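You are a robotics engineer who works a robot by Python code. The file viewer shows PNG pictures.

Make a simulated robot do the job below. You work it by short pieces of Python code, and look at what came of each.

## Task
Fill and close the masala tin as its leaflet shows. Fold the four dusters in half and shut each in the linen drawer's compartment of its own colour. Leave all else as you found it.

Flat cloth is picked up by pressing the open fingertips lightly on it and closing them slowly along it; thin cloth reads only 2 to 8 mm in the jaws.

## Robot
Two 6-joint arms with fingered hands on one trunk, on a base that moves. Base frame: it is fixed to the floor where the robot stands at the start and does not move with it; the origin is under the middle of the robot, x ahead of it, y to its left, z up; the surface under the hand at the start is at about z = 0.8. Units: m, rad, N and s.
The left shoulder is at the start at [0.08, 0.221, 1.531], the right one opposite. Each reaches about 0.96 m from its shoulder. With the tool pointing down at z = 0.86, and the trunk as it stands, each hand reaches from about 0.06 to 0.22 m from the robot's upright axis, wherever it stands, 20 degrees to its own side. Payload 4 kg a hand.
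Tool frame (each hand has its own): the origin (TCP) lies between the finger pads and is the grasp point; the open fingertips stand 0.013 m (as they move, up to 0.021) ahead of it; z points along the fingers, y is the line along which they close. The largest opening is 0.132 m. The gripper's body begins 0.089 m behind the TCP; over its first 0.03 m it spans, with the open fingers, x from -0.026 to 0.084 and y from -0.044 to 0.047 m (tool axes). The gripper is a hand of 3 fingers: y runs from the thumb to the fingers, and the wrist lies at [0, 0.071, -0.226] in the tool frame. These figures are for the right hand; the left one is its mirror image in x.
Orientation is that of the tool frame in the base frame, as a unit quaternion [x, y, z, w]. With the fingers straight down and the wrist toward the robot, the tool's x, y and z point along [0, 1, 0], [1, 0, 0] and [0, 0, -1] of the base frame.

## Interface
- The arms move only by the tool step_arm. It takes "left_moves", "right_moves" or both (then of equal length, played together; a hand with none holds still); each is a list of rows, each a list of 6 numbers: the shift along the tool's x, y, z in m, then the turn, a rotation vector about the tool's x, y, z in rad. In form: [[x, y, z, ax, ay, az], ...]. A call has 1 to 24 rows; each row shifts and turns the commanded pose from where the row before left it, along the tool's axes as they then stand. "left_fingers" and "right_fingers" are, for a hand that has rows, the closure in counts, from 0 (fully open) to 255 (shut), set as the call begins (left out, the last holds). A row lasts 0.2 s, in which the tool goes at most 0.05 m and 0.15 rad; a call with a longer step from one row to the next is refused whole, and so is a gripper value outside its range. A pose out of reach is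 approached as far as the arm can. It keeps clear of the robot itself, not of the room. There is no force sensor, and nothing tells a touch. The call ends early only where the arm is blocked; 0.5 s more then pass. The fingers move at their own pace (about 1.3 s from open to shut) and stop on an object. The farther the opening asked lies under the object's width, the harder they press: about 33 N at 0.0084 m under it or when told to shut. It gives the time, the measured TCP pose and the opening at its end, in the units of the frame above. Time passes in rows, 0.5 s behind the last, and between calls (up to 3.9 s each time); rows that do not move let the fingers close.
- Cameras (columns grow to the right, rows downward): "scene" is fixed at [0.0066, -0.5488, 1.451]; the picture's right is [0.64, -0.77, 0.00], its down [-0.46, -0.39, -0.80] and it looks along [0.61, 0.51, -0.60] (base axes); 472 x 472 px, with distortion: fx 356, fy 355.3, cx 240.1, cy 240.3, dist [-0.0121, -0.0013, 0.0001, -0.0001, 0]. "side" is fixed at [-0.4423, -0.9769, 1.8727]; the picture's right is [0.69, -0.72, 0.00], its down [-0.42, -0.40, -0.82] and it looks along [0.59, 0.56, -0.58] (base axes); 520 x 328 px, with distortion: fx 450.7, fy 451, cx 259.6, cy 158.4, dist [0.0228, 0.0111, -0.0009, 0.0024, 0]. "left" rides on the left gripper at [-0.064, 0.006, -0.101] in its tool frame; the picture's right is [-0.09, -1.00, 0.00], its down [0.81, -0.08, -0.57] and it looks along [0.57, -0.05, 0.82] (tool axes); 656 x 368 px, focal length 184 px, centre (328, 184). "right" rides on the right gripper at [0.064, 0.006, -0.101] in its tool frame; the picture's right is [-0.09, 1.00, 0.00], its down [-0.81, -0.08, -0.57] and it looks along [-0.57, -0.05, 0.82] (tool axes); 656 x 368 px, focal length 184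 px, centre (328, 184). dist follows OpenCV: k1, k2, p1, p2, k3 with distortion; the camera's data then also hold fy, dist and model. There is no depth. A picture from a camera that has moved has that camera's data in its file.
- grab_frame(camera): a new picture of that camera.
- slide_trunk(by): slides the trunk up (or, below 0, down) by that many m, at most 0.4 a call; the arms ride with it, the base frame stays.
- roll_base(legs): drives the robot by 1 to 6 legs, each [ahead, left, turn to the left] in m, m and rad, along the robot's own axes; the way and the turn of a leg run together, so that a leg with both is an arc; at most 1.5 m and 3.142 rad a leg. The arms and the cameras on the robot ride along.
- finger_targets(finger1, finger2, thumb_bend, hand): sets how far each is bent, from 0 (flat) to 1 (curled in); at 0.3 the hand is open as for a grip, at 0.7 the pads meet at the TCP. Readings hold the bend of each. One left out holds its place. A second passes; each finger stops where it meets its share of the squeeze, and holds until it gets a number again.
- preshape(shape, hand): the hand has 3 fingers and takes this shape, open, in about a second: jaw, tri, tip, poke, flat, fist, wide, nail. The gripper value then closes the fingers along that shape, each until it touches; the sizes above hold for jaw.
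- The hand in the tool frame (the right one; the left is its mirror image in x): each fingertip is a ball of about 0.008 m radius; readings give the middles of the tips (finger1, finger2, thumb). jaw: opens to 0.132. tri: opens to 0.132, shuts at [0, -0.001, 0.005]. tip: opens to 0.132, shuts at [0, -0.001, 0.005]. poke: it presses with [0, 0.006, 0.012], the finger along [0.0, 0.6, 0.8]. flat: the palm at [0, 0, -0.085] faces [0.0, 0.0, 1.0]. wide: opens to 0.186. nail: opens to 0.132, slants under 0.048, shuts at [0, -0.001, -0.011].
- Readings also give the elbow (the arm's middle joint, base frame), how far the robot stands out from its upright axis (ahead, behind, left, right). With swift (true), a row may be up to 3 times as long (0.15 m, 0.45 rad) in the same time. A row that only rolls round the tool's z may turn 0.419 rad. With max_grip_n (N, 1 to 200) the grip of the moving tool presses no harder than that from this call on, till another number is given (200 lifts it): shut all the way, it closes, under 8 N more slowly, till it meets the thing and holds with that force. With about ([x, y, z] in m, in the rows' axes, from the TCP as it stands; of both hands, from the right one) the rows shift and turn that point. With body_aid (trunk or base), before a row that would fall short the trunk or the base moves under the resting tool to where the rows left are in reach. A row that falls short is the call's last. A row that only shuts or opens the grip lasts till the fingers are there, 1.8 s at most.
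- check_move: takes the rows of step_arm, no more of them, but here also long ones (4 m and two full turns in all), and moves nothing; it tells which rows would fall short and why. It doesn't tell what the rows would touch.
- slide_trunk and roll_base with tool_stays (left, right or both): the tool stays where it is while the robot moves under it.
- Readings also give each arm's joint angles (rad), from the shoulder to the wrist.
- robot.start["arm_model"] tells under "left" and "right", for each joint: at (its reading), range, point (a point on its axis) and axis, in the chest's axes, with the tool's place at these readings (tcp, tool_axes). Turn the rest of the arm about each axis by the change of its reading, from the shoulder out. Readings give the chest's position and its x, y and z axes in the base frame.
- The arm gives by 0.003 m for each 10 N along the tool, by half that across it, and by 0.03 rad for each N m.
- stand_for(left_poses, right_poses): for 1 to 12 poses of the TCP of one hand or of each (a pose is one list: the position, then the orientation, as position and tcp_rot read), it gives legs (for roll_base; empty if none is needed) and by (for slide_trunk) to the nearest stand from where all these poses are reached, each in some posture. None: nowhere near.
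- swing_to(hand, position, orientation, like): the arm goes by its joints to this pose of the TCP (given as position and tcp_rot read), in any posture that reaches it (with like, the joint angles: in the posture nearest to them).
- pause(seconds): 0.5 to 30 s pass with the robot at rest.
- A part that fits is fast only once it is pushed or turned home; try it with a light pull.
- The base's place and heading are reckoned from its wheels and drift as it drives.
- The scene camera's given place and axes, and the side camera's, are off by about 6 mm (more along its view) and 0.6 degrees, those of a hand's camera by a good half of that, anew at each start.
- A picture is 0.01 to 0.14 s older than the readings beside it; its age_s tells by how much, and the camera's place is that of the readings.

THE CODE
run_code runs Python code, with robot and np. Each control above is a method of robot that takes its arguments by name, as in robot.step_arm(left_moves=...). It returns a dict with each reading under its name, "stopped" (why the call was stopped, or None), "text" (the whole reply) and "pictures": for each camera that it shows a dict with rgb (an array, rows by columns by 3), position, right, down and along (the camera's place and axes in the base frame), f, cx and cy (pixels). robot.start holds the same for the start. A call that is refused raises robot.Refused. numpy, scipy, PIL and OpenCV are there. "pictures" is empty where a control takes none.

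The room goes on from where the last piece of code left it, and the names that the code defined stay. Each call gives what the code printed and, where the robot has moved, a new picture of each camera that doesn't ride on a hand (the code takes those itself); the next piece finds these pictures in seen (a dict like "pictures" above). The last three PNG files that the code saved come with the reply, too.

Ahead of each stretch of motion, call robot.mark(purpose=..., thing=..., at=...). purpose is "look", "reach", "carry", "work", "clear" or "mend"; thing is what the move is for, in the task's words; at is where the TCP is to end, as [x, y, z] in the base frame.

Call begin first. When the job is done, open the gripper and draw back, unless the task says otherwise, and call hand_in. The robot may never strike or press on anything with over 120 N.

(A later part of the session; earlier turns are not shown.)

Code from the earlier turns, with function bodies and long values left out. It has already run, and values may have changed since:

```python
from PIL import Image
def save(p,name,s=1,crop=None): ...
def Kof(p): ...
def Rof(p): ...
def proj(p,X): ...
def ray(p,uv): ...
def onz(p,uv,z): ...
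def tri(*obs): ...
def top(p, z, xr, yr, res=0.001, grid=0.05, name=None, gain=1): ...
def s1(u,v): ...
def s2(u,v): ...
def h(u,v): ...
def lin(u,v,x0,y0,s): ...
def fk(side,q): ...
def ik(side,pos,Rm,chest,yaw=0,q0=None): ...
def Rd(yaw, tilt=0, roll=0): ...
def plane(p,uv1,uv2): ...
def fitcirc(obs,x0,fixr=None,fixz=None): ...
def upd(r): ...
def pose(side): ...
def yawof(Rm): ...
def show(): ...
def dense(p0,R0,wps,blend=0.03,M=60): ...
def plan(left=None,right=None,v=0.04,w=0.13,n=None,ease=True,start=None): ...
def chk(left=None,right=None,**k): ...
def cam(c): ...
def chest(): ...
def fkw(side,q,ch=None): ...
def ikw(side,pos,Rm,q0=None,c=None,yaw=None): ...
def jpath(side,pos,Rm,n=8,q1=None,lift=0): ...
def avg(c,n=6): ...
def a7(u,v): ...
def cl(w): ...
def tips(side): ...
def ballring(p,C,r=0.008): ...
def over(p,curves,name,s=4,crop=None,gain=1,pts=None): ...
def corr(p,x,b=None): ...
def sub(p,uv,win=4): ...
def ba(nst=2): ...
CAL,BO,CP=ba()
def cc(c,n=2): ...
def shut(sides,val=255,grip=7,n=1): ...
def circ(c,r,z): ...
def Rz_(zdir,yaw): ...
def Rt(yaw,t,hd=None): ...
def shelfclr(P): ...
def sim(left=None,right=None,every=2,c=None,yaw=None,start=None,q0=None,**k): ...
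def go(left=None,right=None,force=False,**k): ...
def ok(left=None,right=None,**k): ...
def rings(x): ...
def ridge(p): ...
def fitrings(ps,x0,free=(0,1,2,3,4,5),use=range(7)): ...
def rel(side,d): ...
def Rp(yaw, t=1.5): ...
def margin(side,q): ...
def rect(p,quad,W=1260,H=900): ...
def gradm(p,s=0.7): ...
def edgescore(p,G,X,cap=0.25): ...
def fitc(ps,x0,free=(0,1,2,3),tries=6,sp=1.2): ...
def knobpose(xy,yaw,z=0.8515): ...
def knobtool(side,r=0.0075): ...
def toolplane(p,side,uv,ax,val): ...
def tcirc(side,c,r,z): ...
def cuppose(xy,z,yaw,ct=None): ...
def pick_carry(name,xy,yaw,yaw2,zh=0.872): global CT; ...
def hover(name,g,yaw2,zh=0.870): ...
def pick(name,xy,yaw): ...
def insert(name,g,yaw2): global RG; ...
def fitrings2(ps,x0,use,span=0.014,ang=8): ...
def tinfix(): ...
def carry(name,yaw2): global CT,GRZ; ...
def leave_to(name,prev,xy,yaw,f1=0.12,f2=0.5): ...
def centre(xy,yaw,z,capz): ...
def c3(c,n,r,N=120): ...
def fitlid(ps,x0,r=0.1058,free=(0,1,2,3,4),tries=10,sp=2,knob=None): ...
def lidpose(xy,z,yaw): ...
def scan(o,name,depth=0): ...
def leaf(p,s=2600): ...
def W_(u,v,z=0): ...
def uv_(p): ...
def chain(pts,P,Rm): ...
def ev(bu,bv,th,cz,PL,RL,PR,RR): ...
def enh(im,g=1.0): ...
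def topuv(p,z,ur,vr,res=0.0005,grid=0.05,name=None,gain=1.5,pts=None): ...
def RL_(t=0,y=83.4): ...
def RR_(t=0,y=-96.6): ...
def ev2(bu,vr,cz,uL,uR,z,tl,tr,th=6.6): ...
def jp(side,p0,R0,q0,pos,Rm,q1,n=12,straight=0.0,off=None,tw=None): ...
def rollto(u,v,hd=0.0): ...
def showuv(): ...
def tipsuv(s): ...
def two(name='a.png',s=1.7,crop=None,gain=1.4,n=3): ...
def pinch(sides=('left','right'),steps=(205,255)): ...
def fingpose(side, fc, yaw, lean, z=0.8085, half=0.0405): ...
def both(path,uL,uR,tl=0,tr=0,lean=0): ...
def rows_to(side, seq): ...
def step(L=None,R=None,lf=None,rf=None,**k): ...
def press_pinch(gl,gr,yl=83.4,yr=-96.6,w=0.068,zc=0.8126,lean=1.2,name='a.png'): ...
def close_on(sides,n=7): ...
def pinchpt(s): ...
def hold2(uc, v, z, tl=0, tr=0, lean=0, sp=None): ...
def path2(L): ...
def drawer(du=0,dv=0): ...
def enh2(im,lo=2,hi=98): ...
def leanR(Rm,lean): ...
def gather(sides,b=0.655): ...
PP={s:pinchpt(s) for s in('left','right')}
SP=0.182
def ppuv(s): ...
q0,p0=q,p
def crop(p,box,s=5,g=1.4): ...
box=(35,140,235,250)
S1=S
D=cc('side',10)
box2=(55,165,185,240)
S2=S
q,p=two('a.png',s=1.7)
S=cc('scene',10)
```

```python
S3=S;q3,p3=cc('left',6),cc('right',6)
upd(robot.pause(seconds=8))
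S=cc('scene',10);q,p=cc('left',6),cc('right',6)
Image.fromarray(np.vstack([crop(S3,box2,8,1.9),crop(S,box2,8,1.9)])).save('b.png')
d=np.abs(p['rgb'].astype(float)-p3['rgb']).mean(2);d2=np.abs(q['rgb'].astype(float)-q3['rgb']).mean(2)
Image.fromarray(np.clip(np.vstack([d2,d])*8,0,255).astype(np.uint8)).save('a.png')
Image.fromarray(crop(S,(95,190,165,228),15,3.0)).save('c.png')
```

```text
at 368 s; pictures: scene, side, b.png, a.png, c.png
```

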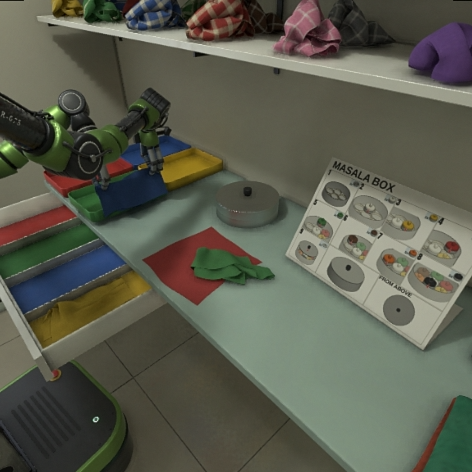

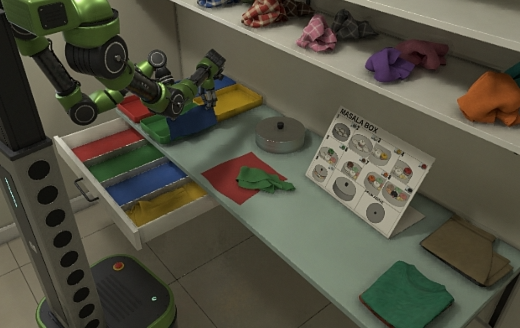

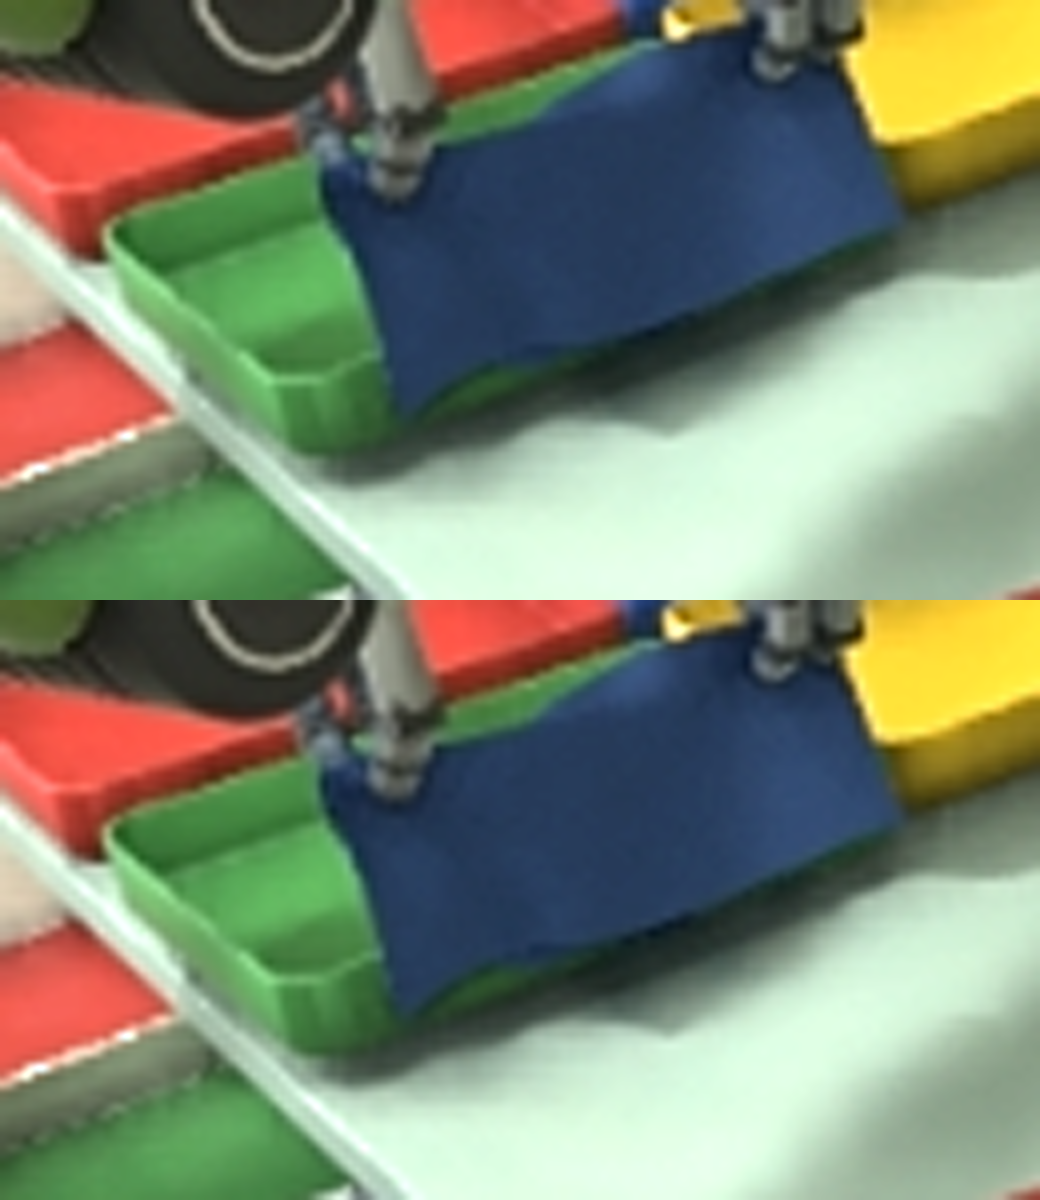

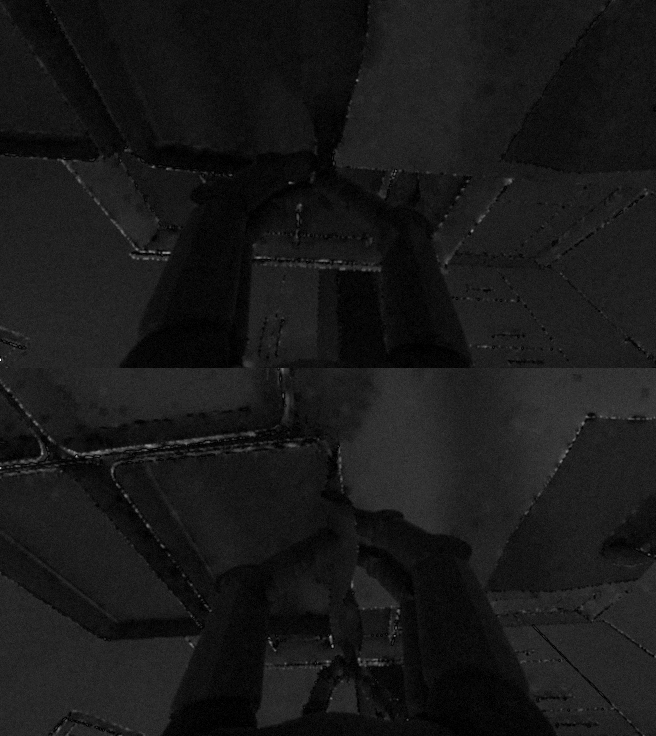

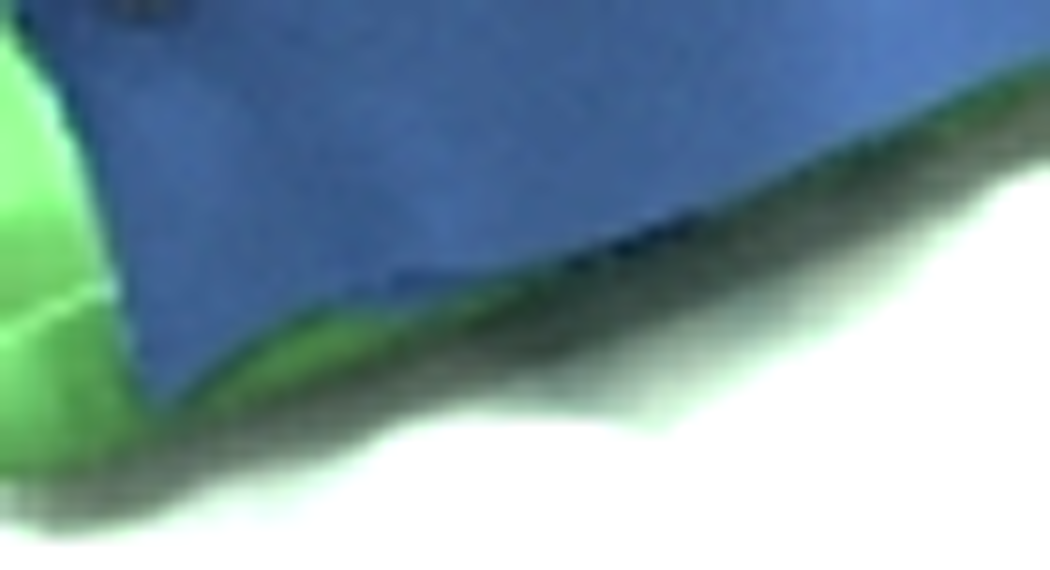

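```python
for z in (0.812,0.816,0.82):
    print(z,uv_(onz(S,(137.7,206),z)),uv_(onz(S,(132.5,208),z)),uv_(onz(S,(142,204.3),z)))
im1=topuv(p,0.84,(0.33,0.70),(0.40,0.74),res=0.0005,gain=1.5)
im2=topuv(p0,0.84,(0.33,0.70),(0.40,0.74),res=0.0005,gain=1.5)
Image.fromarray(np.hstack([im2,im1])).save('a.png')
im1=topuv(S1,0.84,(0.33,0.72),(0.40,0.76),res=0.0008,gain=1.9)
im2=topuv(CP['S'],0.84,(0.33,0.72),(0.40,0.76),res=0.0008,gain=1.9)
im3=topuv(S,0.84,(0.33,0.72),(0.40,0.76),res=0.0008,gain=1.9)
Image.fromarray(np.hstack([im2,im1,im3])).save('b.png')
print(PP,SP)
```

```text
0.812 [0.5295 0.4691 0.812 ] [0.5097 0.4696 0.812 ] [0.5463 0.4689 0.812 ]
0.816 [0.5266 0.4628 0.816 ] [0.5069 0.4633 0.816 ] [0.5433 0.4626 0.816 ]
0.82 [0.5237 0.4565 0.82  ] [0.5041 0.457  0.82  ] [0.5403 0.4563 0.82  ]
{'left': array([0.    , 0.0057, 0.0036]), 'right': array([0.    , 0.006 , 0.0032])} 0.182
at 368 s; pictures: a.png, b.png
```

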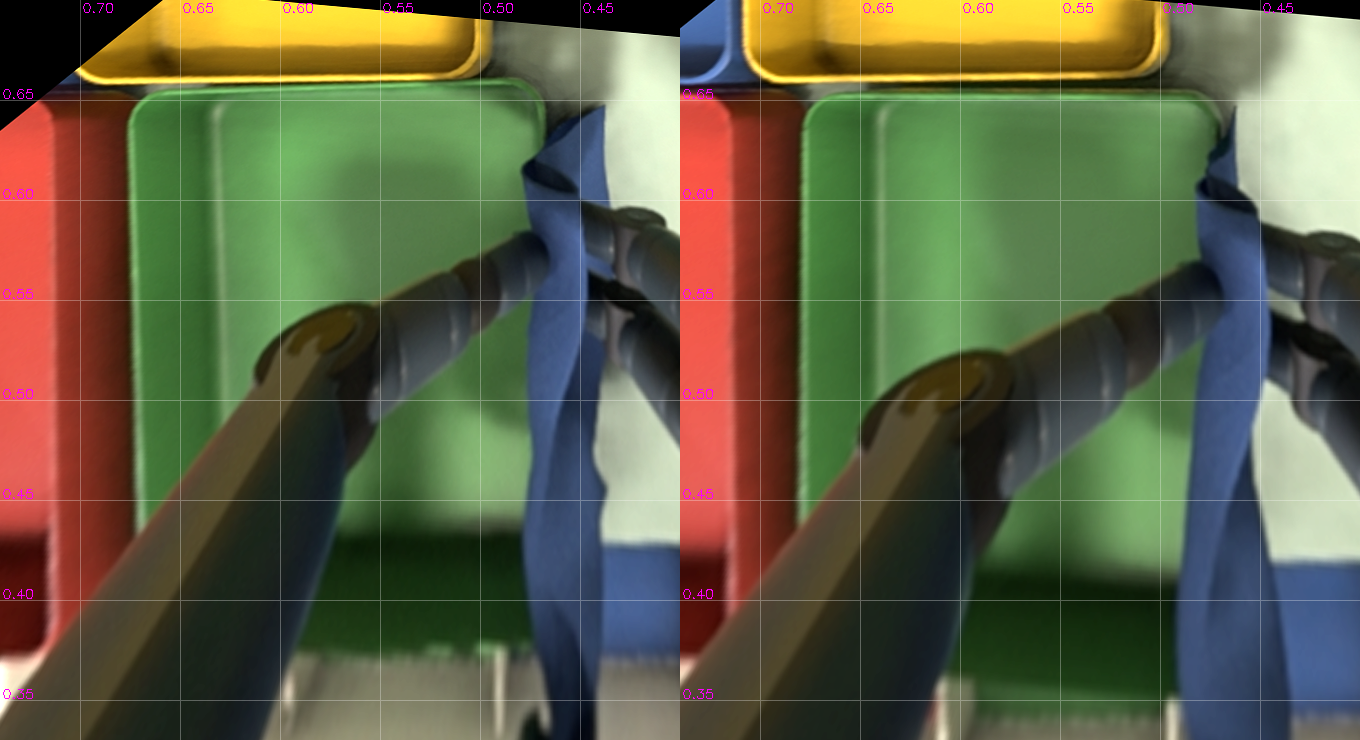

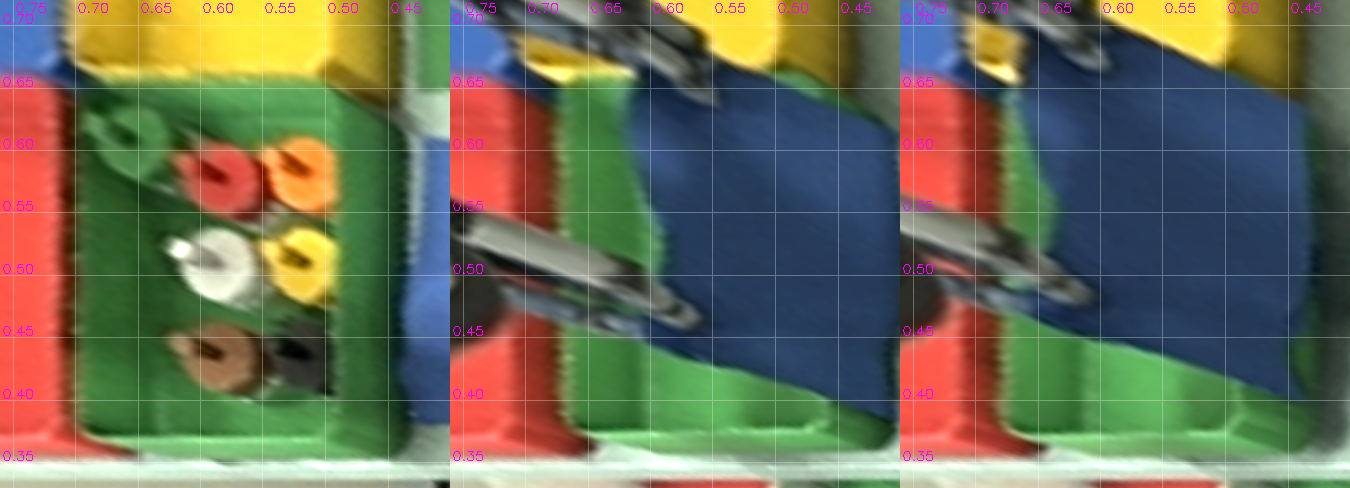

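```python
def PL(u,v,z,t=0,l=0,y=83.4):
    Rm=leanR(RL_(t,y),l);return (W_(u,v,z)-Rm@PP['left'],Rm)
def PR(u,v,z,t=0,l=0,y=-96.6):
    Rm=leanR(RR_(t,y),l);return (W_(u,v,z)-Rm@PP['right'],Rm)
print(RL_(10)[:,2],leanR(RL_(0),8)[:,2])
L=[PL(0.432,0.468,0.898),PL(0.47,0.44,0.872,4,4),PL(0.51,0.432,0.845,8,8)]
R=[PR(0.61,0.468,0.894),PR(0.622,0.43,0.858,0,-4),PR(0.627,0.402,0.83,0,-8)]
print(ok(L,R,v=0.015))
L2=L+[PL(0.51,0.45,0.838,8,8),PL(0.51,0.47,0.838,8,8)];R2=R+[PR(0.627,0.402,0.83,0,-8),PR(0.63,0.34,0.825,0,-8)]
print(ok(L2,R2,v=0.02))
```

```text
[ 0.1725 -0.02   -0.9848] [-0.016  -0.1383 -0.9903]
every row is in reach
every row is in reach
at 368 s; pictures: scene, side
```

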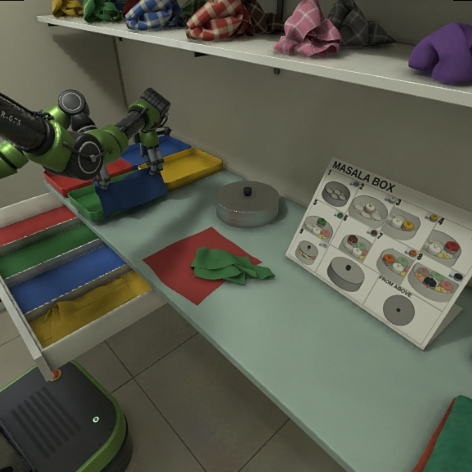

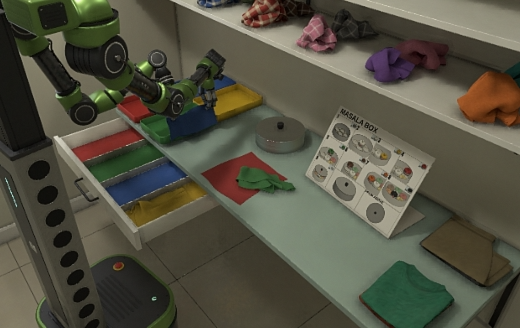

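```python
robot.mark(purpose='mend',thing='blue duster',at=[float(x) for x in L[-1][0]])
go(L,R,v=0.014)
showuv();print(ppuv('left'),ppuv('right'))
q,p=two('a.png',s=1.7)
S=cc('scene',6)
Image.fromarray(crop(S,(55,150,215,250),7,1.7)).save('b.png')
```

```text
left 11 rows; at [0.5523 0.3645 0.8497] err mm [-2.9 -0.9  0.3] deg 0.3 w 0.006
right 11 rows; at [0.6701 0.332  0.8335] err mm [ 0.4 -0.7 -0.5] deg 0.3 w 0.0074
left uv [0.5067 0.4256 0.8497] yaw 83.6 z [ 0.12 -0.16 -0.98] w 0.006 q [-0.22  0.28  1.42  0.83 -1.5   1.62]
right uv [0.6275 0.4068 0.8335] yaw -96.7 z [ 0.02  0.14 -0.99] w 0.0074 q [-0.15  0.65  0.8   0.84 -1.25  1.68]
[0.5072 0.4305 0.8456] [0.6275 0.4017 0.8295]
at 376 s; pictures: scene, side, a.png, b.png
```

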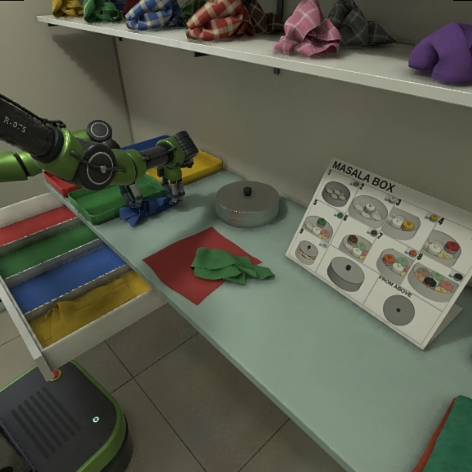

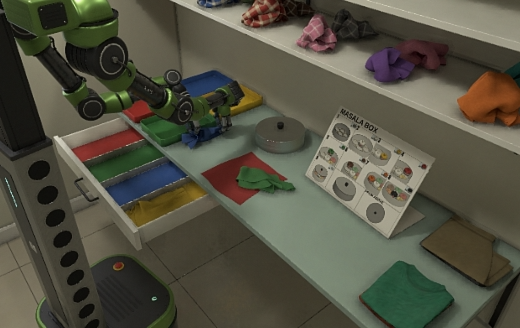

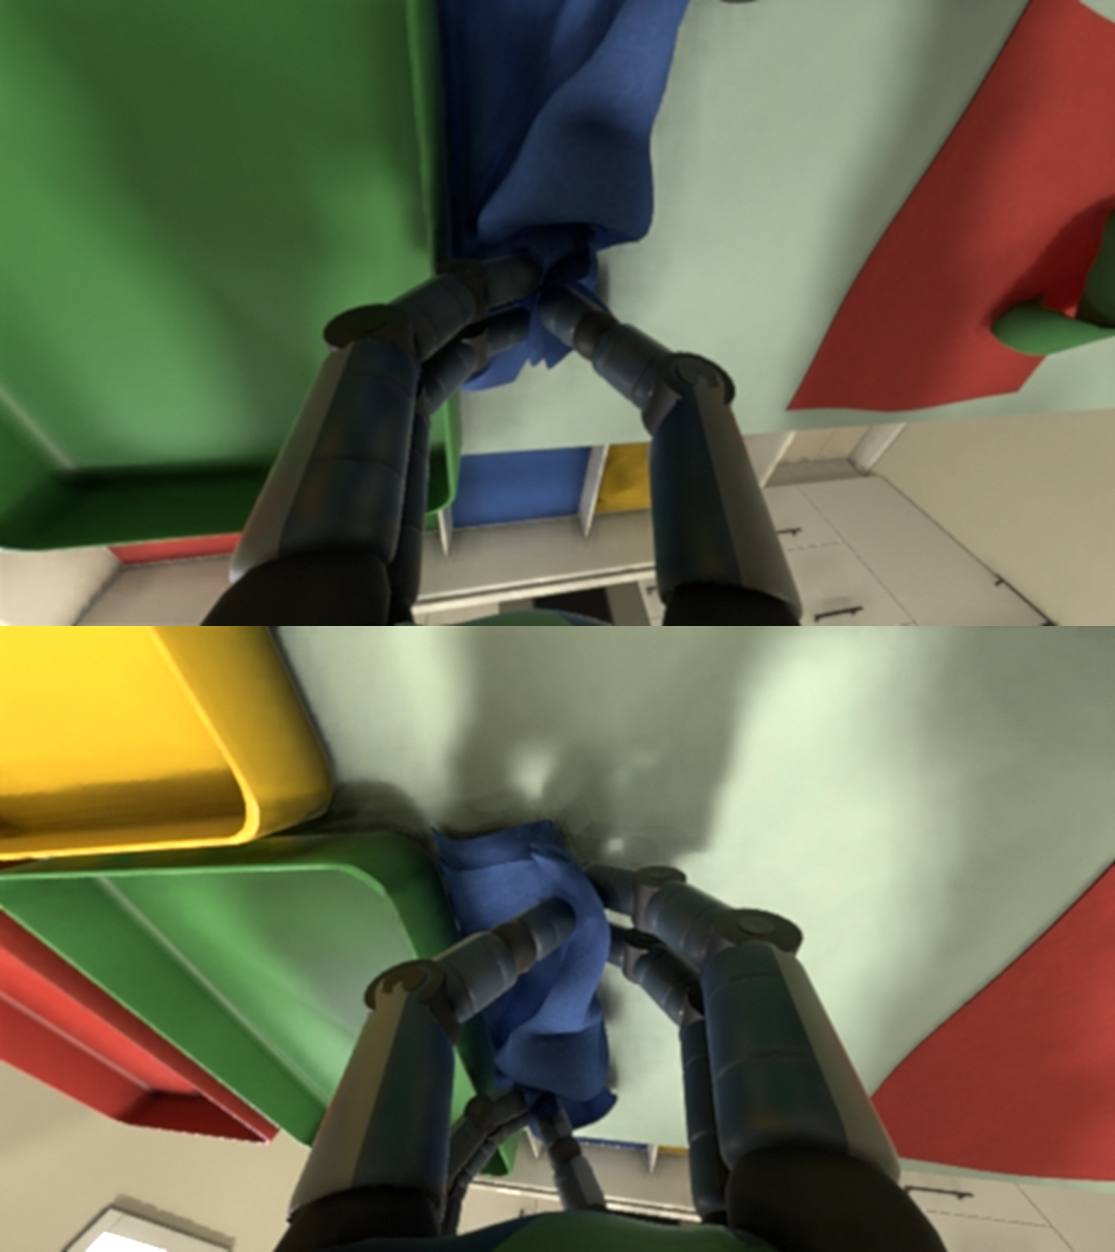

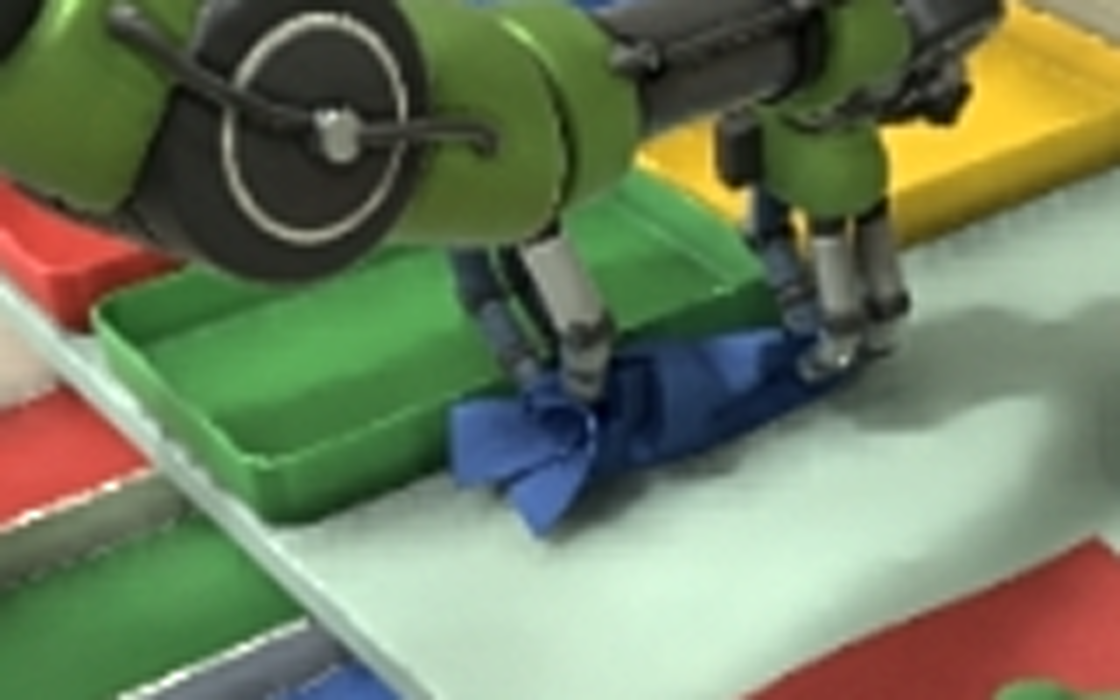

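```python
for px in [(430,20),(437,200),(457,470)]:
    print(uv_(onz(q,(px[0]/1.7,px[1]/1.7),0.84)))
for px in [(415,20),(428,200)]:
    print('inner',uv_(onz(q,(px[0]/1.7,px[1]/1.7),0.84)))
for px in [(388,890-626),(412,960-626),(340,866-626),(20,878-626)]:
    print('R',uv_(onz(p,(px[0]/1.7,px[1]/1.7),0.84)))
im1=topuv(q,0.84,(0.33,0.70),(0.36,0.72),res=0.0006,gain=2.0)
im2=topuv(S,0.84,(0.33,0.70),(0.36,0.72),res=0.0006,gain=1.8)
Image.fromarray(np.hstack([im1,im2])).save('a.png')
```

```text
[0.5867 0.4646 0.84  ]
[0.5407 0.4663 0.84  ]
[0.4026 0.4665 0.84  ]
inner [0.5861 0.4684 0.84  ]
inner [0.5405 0.4691 0.84  ]
R [0.6421 0.4683 0.84  ]
R [0.6096 0.4715 0.84  ]
R [0.6516 0.4827 0.84  ]
R [0.6515 0.6415 0.84  ]
at 376 s; pictures: a.png
```

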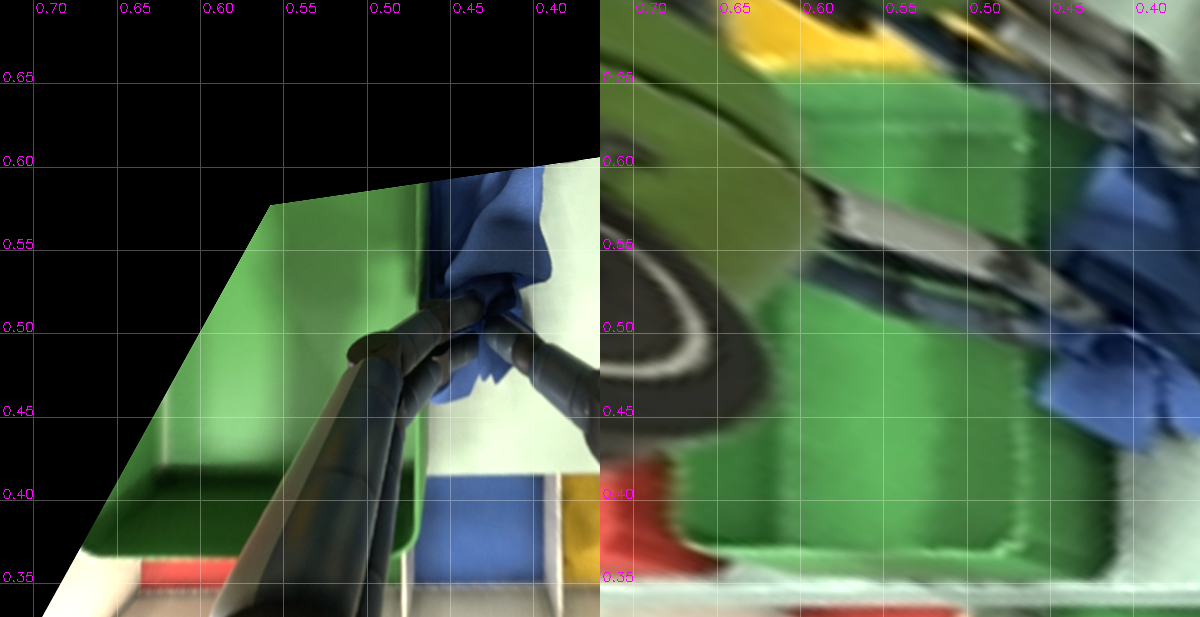

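```python
L=[PL(0.512,0.434,0.830,8,8),PL(0.513,0.462,0.829,8,8)]
R=[PR(0.628,0.402,0.8295,0,-8),PR(0.629,0.395,0.828,0,-8)]
robot.mark(purpose='mend',thing='green tray and blue duster',at=[float(x) for x in L[-1][0]])
go(L,R,v=0.007)
showuv();print(ppuv('left'),ppuv('right'))
q,p=two('a.png',s=1.7)
S4=S;S=cc('scene',6)
Image.fromarray(crop(S,(55,150,215,250),7,1.7)).save('b.png')
im1=topuv(q,0.84,(0.33,0.70),(0.36,0.72),res=0.0006,gain=2.0)
im2=topuv(S,0.84,(0.33,0.70),(0.36,0.72),res=0.0006,gain=1.8)
Image.fromarray(np.hstack([im1,im2])).save('c.png')
```

```text
left 8 rows; at [0.5626 0.3932 0.8341] err mm [ 1.  -1.7  0.7] deg 0.3 w 0.0059
right 8 rows; at [0.6695 0.327  0.833 ] err mm [-1.4  1.5  1. ] deg 0.2 w 0.0074
left uv [0.5137 0.4553 0.8341] yaw 83.6 z [ 0.12 -0.15 -0.98] w 0.0059 q [-0.17  0.29  1.36  0.83 -1.51  1.54]
right uv [0.6275 0.4018 0.833 ] yaw -96.7 z [ 0.02  0.14 -0.99] w 0.0074 q [-0.14  0.65  0.79  0.84 -1.25  1.67]
[0.5141 0.46   0.8303] [0.6275 0.3967 0.829 ]
at 386 s; pictures: scene, side, a.png, b.png, c.png
```

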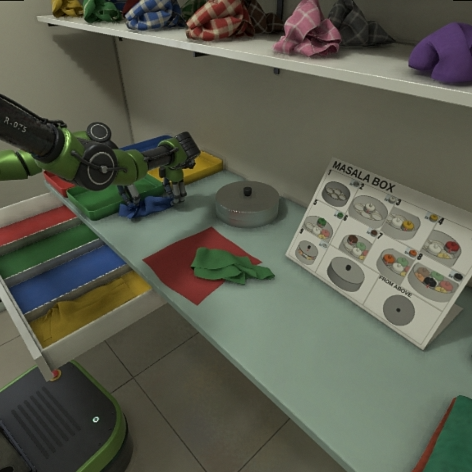

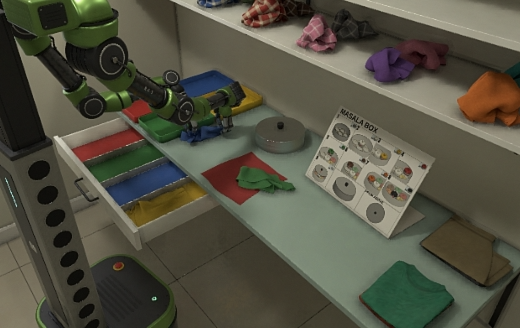

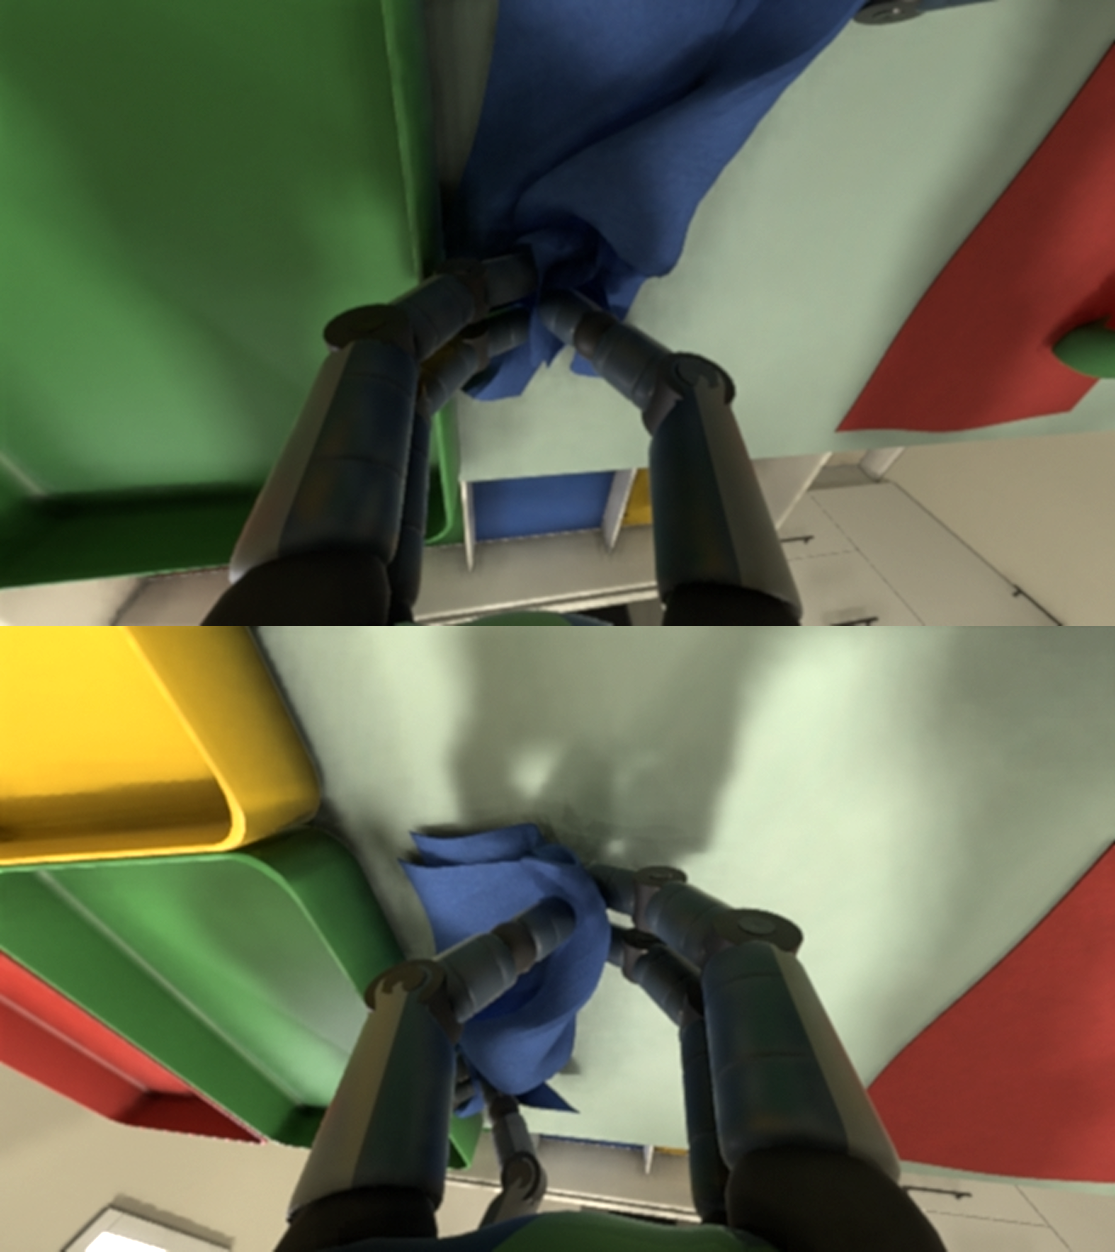

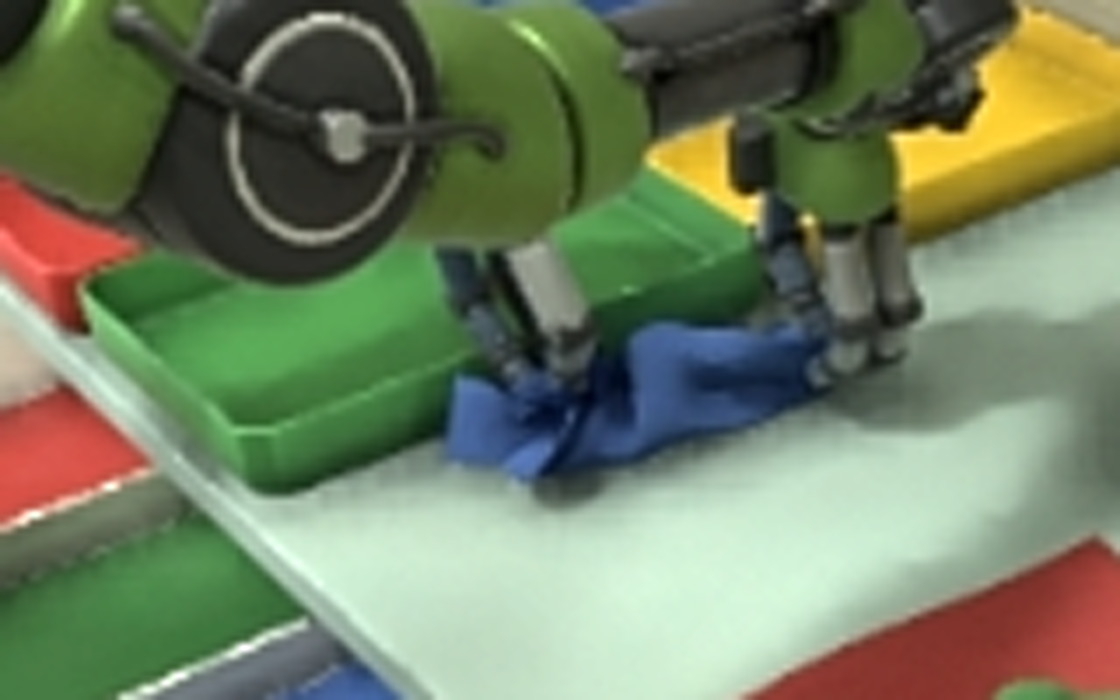

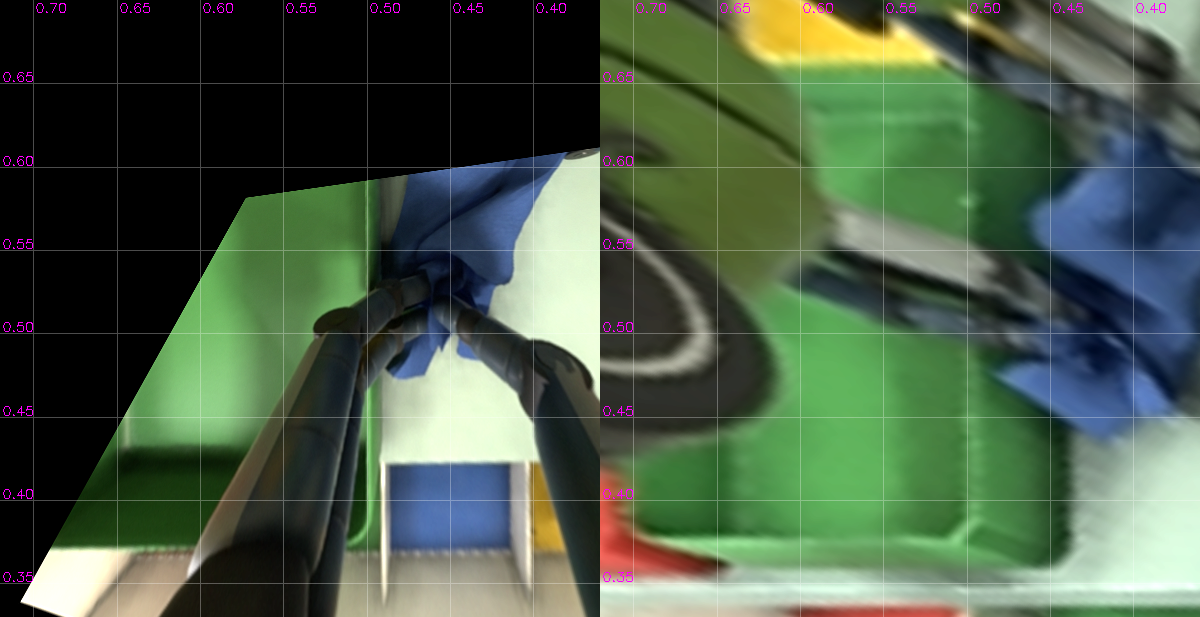

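```python
robot.mark(purpose='mend',thing='blue duster',at=[float(x) for x in W_(0.625,0.377,0.832)])
step(None,[W_(-0.0005,-0.005,-0.0003)]*5)
showuv();print(ppuv('left'),ppuv('right'))
q,p=two('a.png',s=1.7,gain=1.9)
S=cc('scene',6)
Image.fromarray(crop(S,(55,150,215,250),7,1.7)).save('b.png')
im1=topuv(q,0.84,(0.33,0.70),(0.36,0.72),res=0.0006,gain=2.0)
im2=topuv(S,0.84,(0.33,0.70),(0.36,0.72),res=0.0006,gain=1.8)
Image.fromarray(np.hstack([im1,im2])).save('c.png')
```

```text
left uv [0.5141 0.4553 0.8343] yaw 83.6 z [ 0.12 -0.15 -0.98] w 0.0058 q [-0.17  0.29  1.36  0.83 -1.51  1.54]
right uv [0.6243 0.3774 0.8304] yaw -96.7 z [ 0.02  0.14 -0.99] w 0.007 q [-0.1   0.6   0.86  0.84 -1.3   1.67]
[0.5145 0.46   0.8305] [0.6243 0.3722 0.8261]
at 394 s; pictures: scene, side, a.png, b.png, c.png
```

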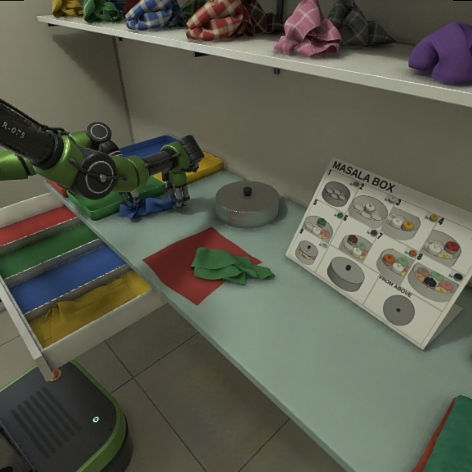

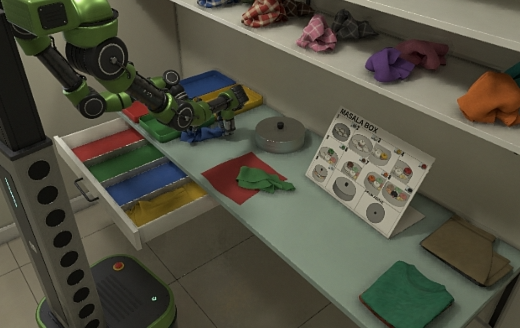

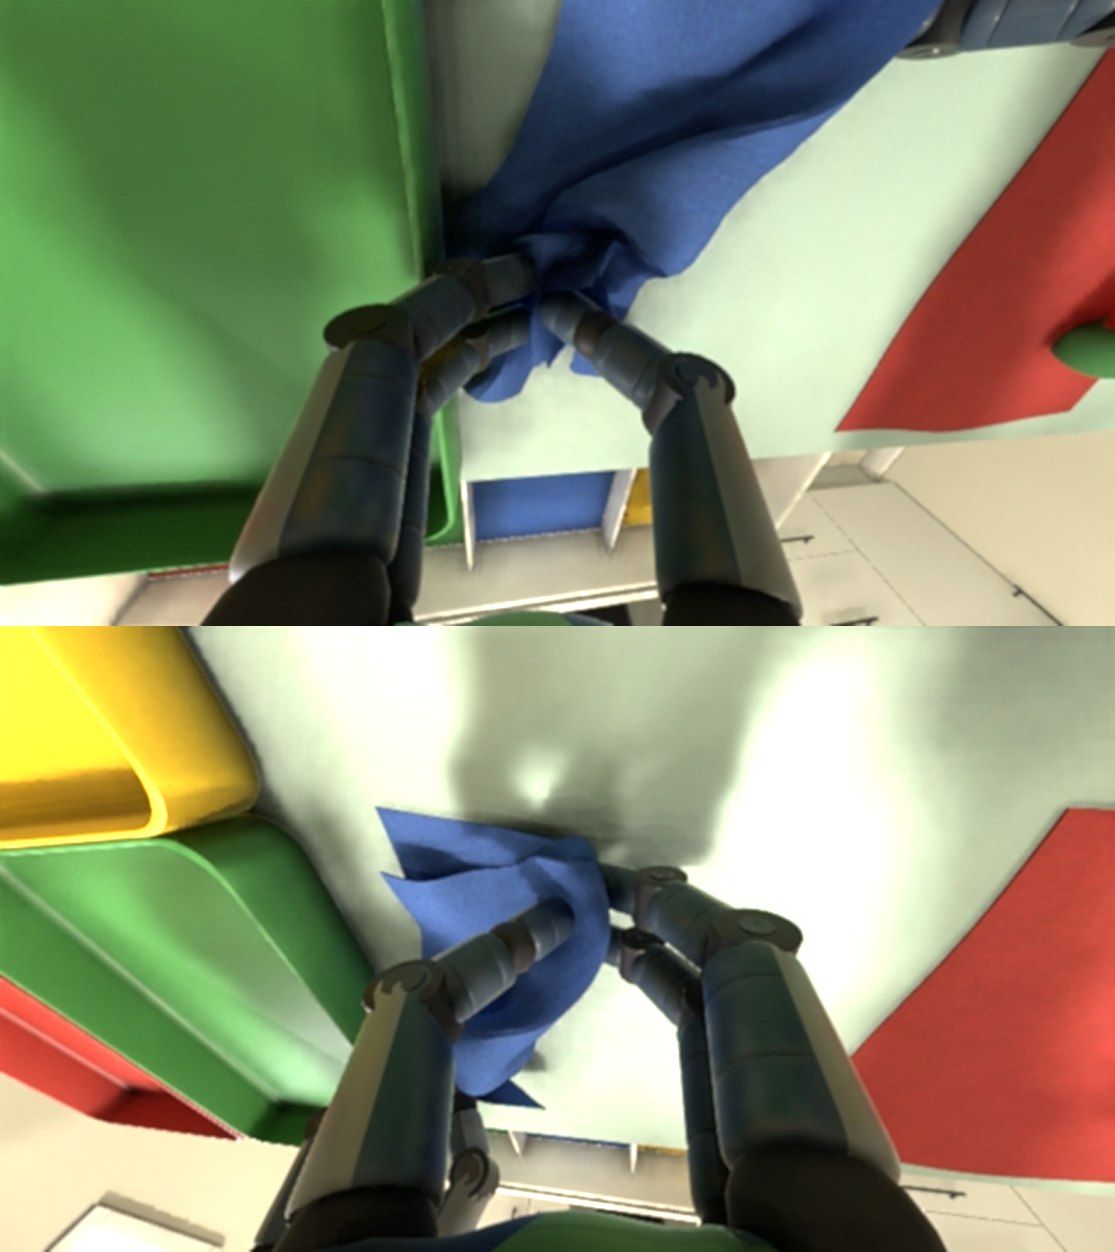

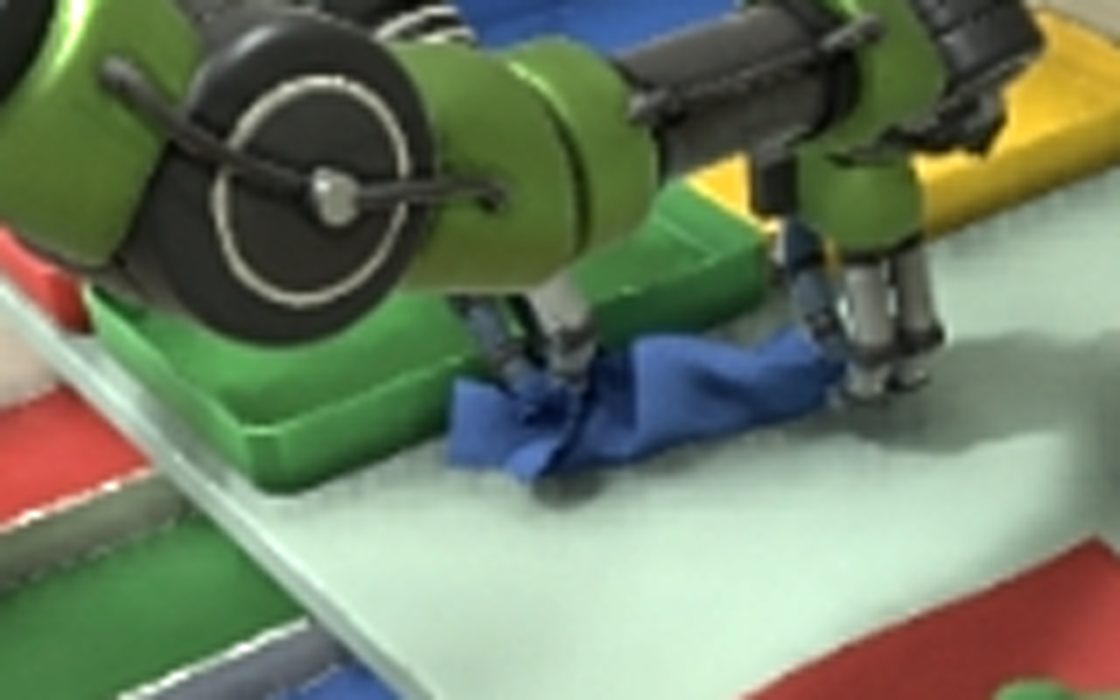

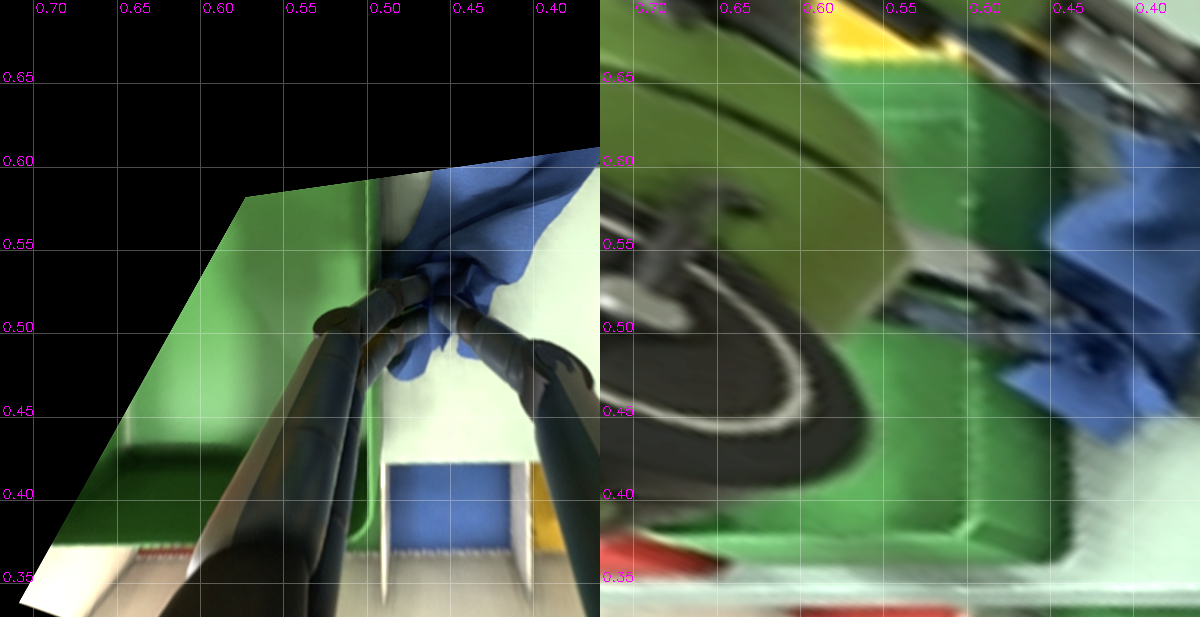

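```python
robot.mark(purpose='mend',thing='blue duster',at=[float(x) for x in W_(0.632,0.359,0.83)])
step(None,[W_(0.002,-0.0046,0)]*4)
showuv();print(ppuv('left'),ppuv('right'))
q,p=two('a.png',s=1.7,gain=1.9)
S=cc('scene',6)
Image.fromarray(crop(S,(55,150,215,250),7,1.7)).save('b.png')
Image.fromarray(crop(q,(220,60,420,220),6,3.2)).save('c.png')
```

```text
left uv [0.5133 0.4543 0.8341] yaw 83.6 z [ 0.12 -0.15 -0.98] w 0.0054 q [-0.17  0.29  1.36  0.83 -1.5   1.55]
right uv [0.6301 0.3621 0.8291] yaw -96.7 z [ 0.01  0.15 -0.99] w 0.0071 q [-0.07  0.62  0.83  0.85 -1.32  1.63]
[0.5137 0.4584 0.8305] [0.63   0.3579 0.8248]
at 398 s; pictures: scene, side, a.png, b.png, c.png
```

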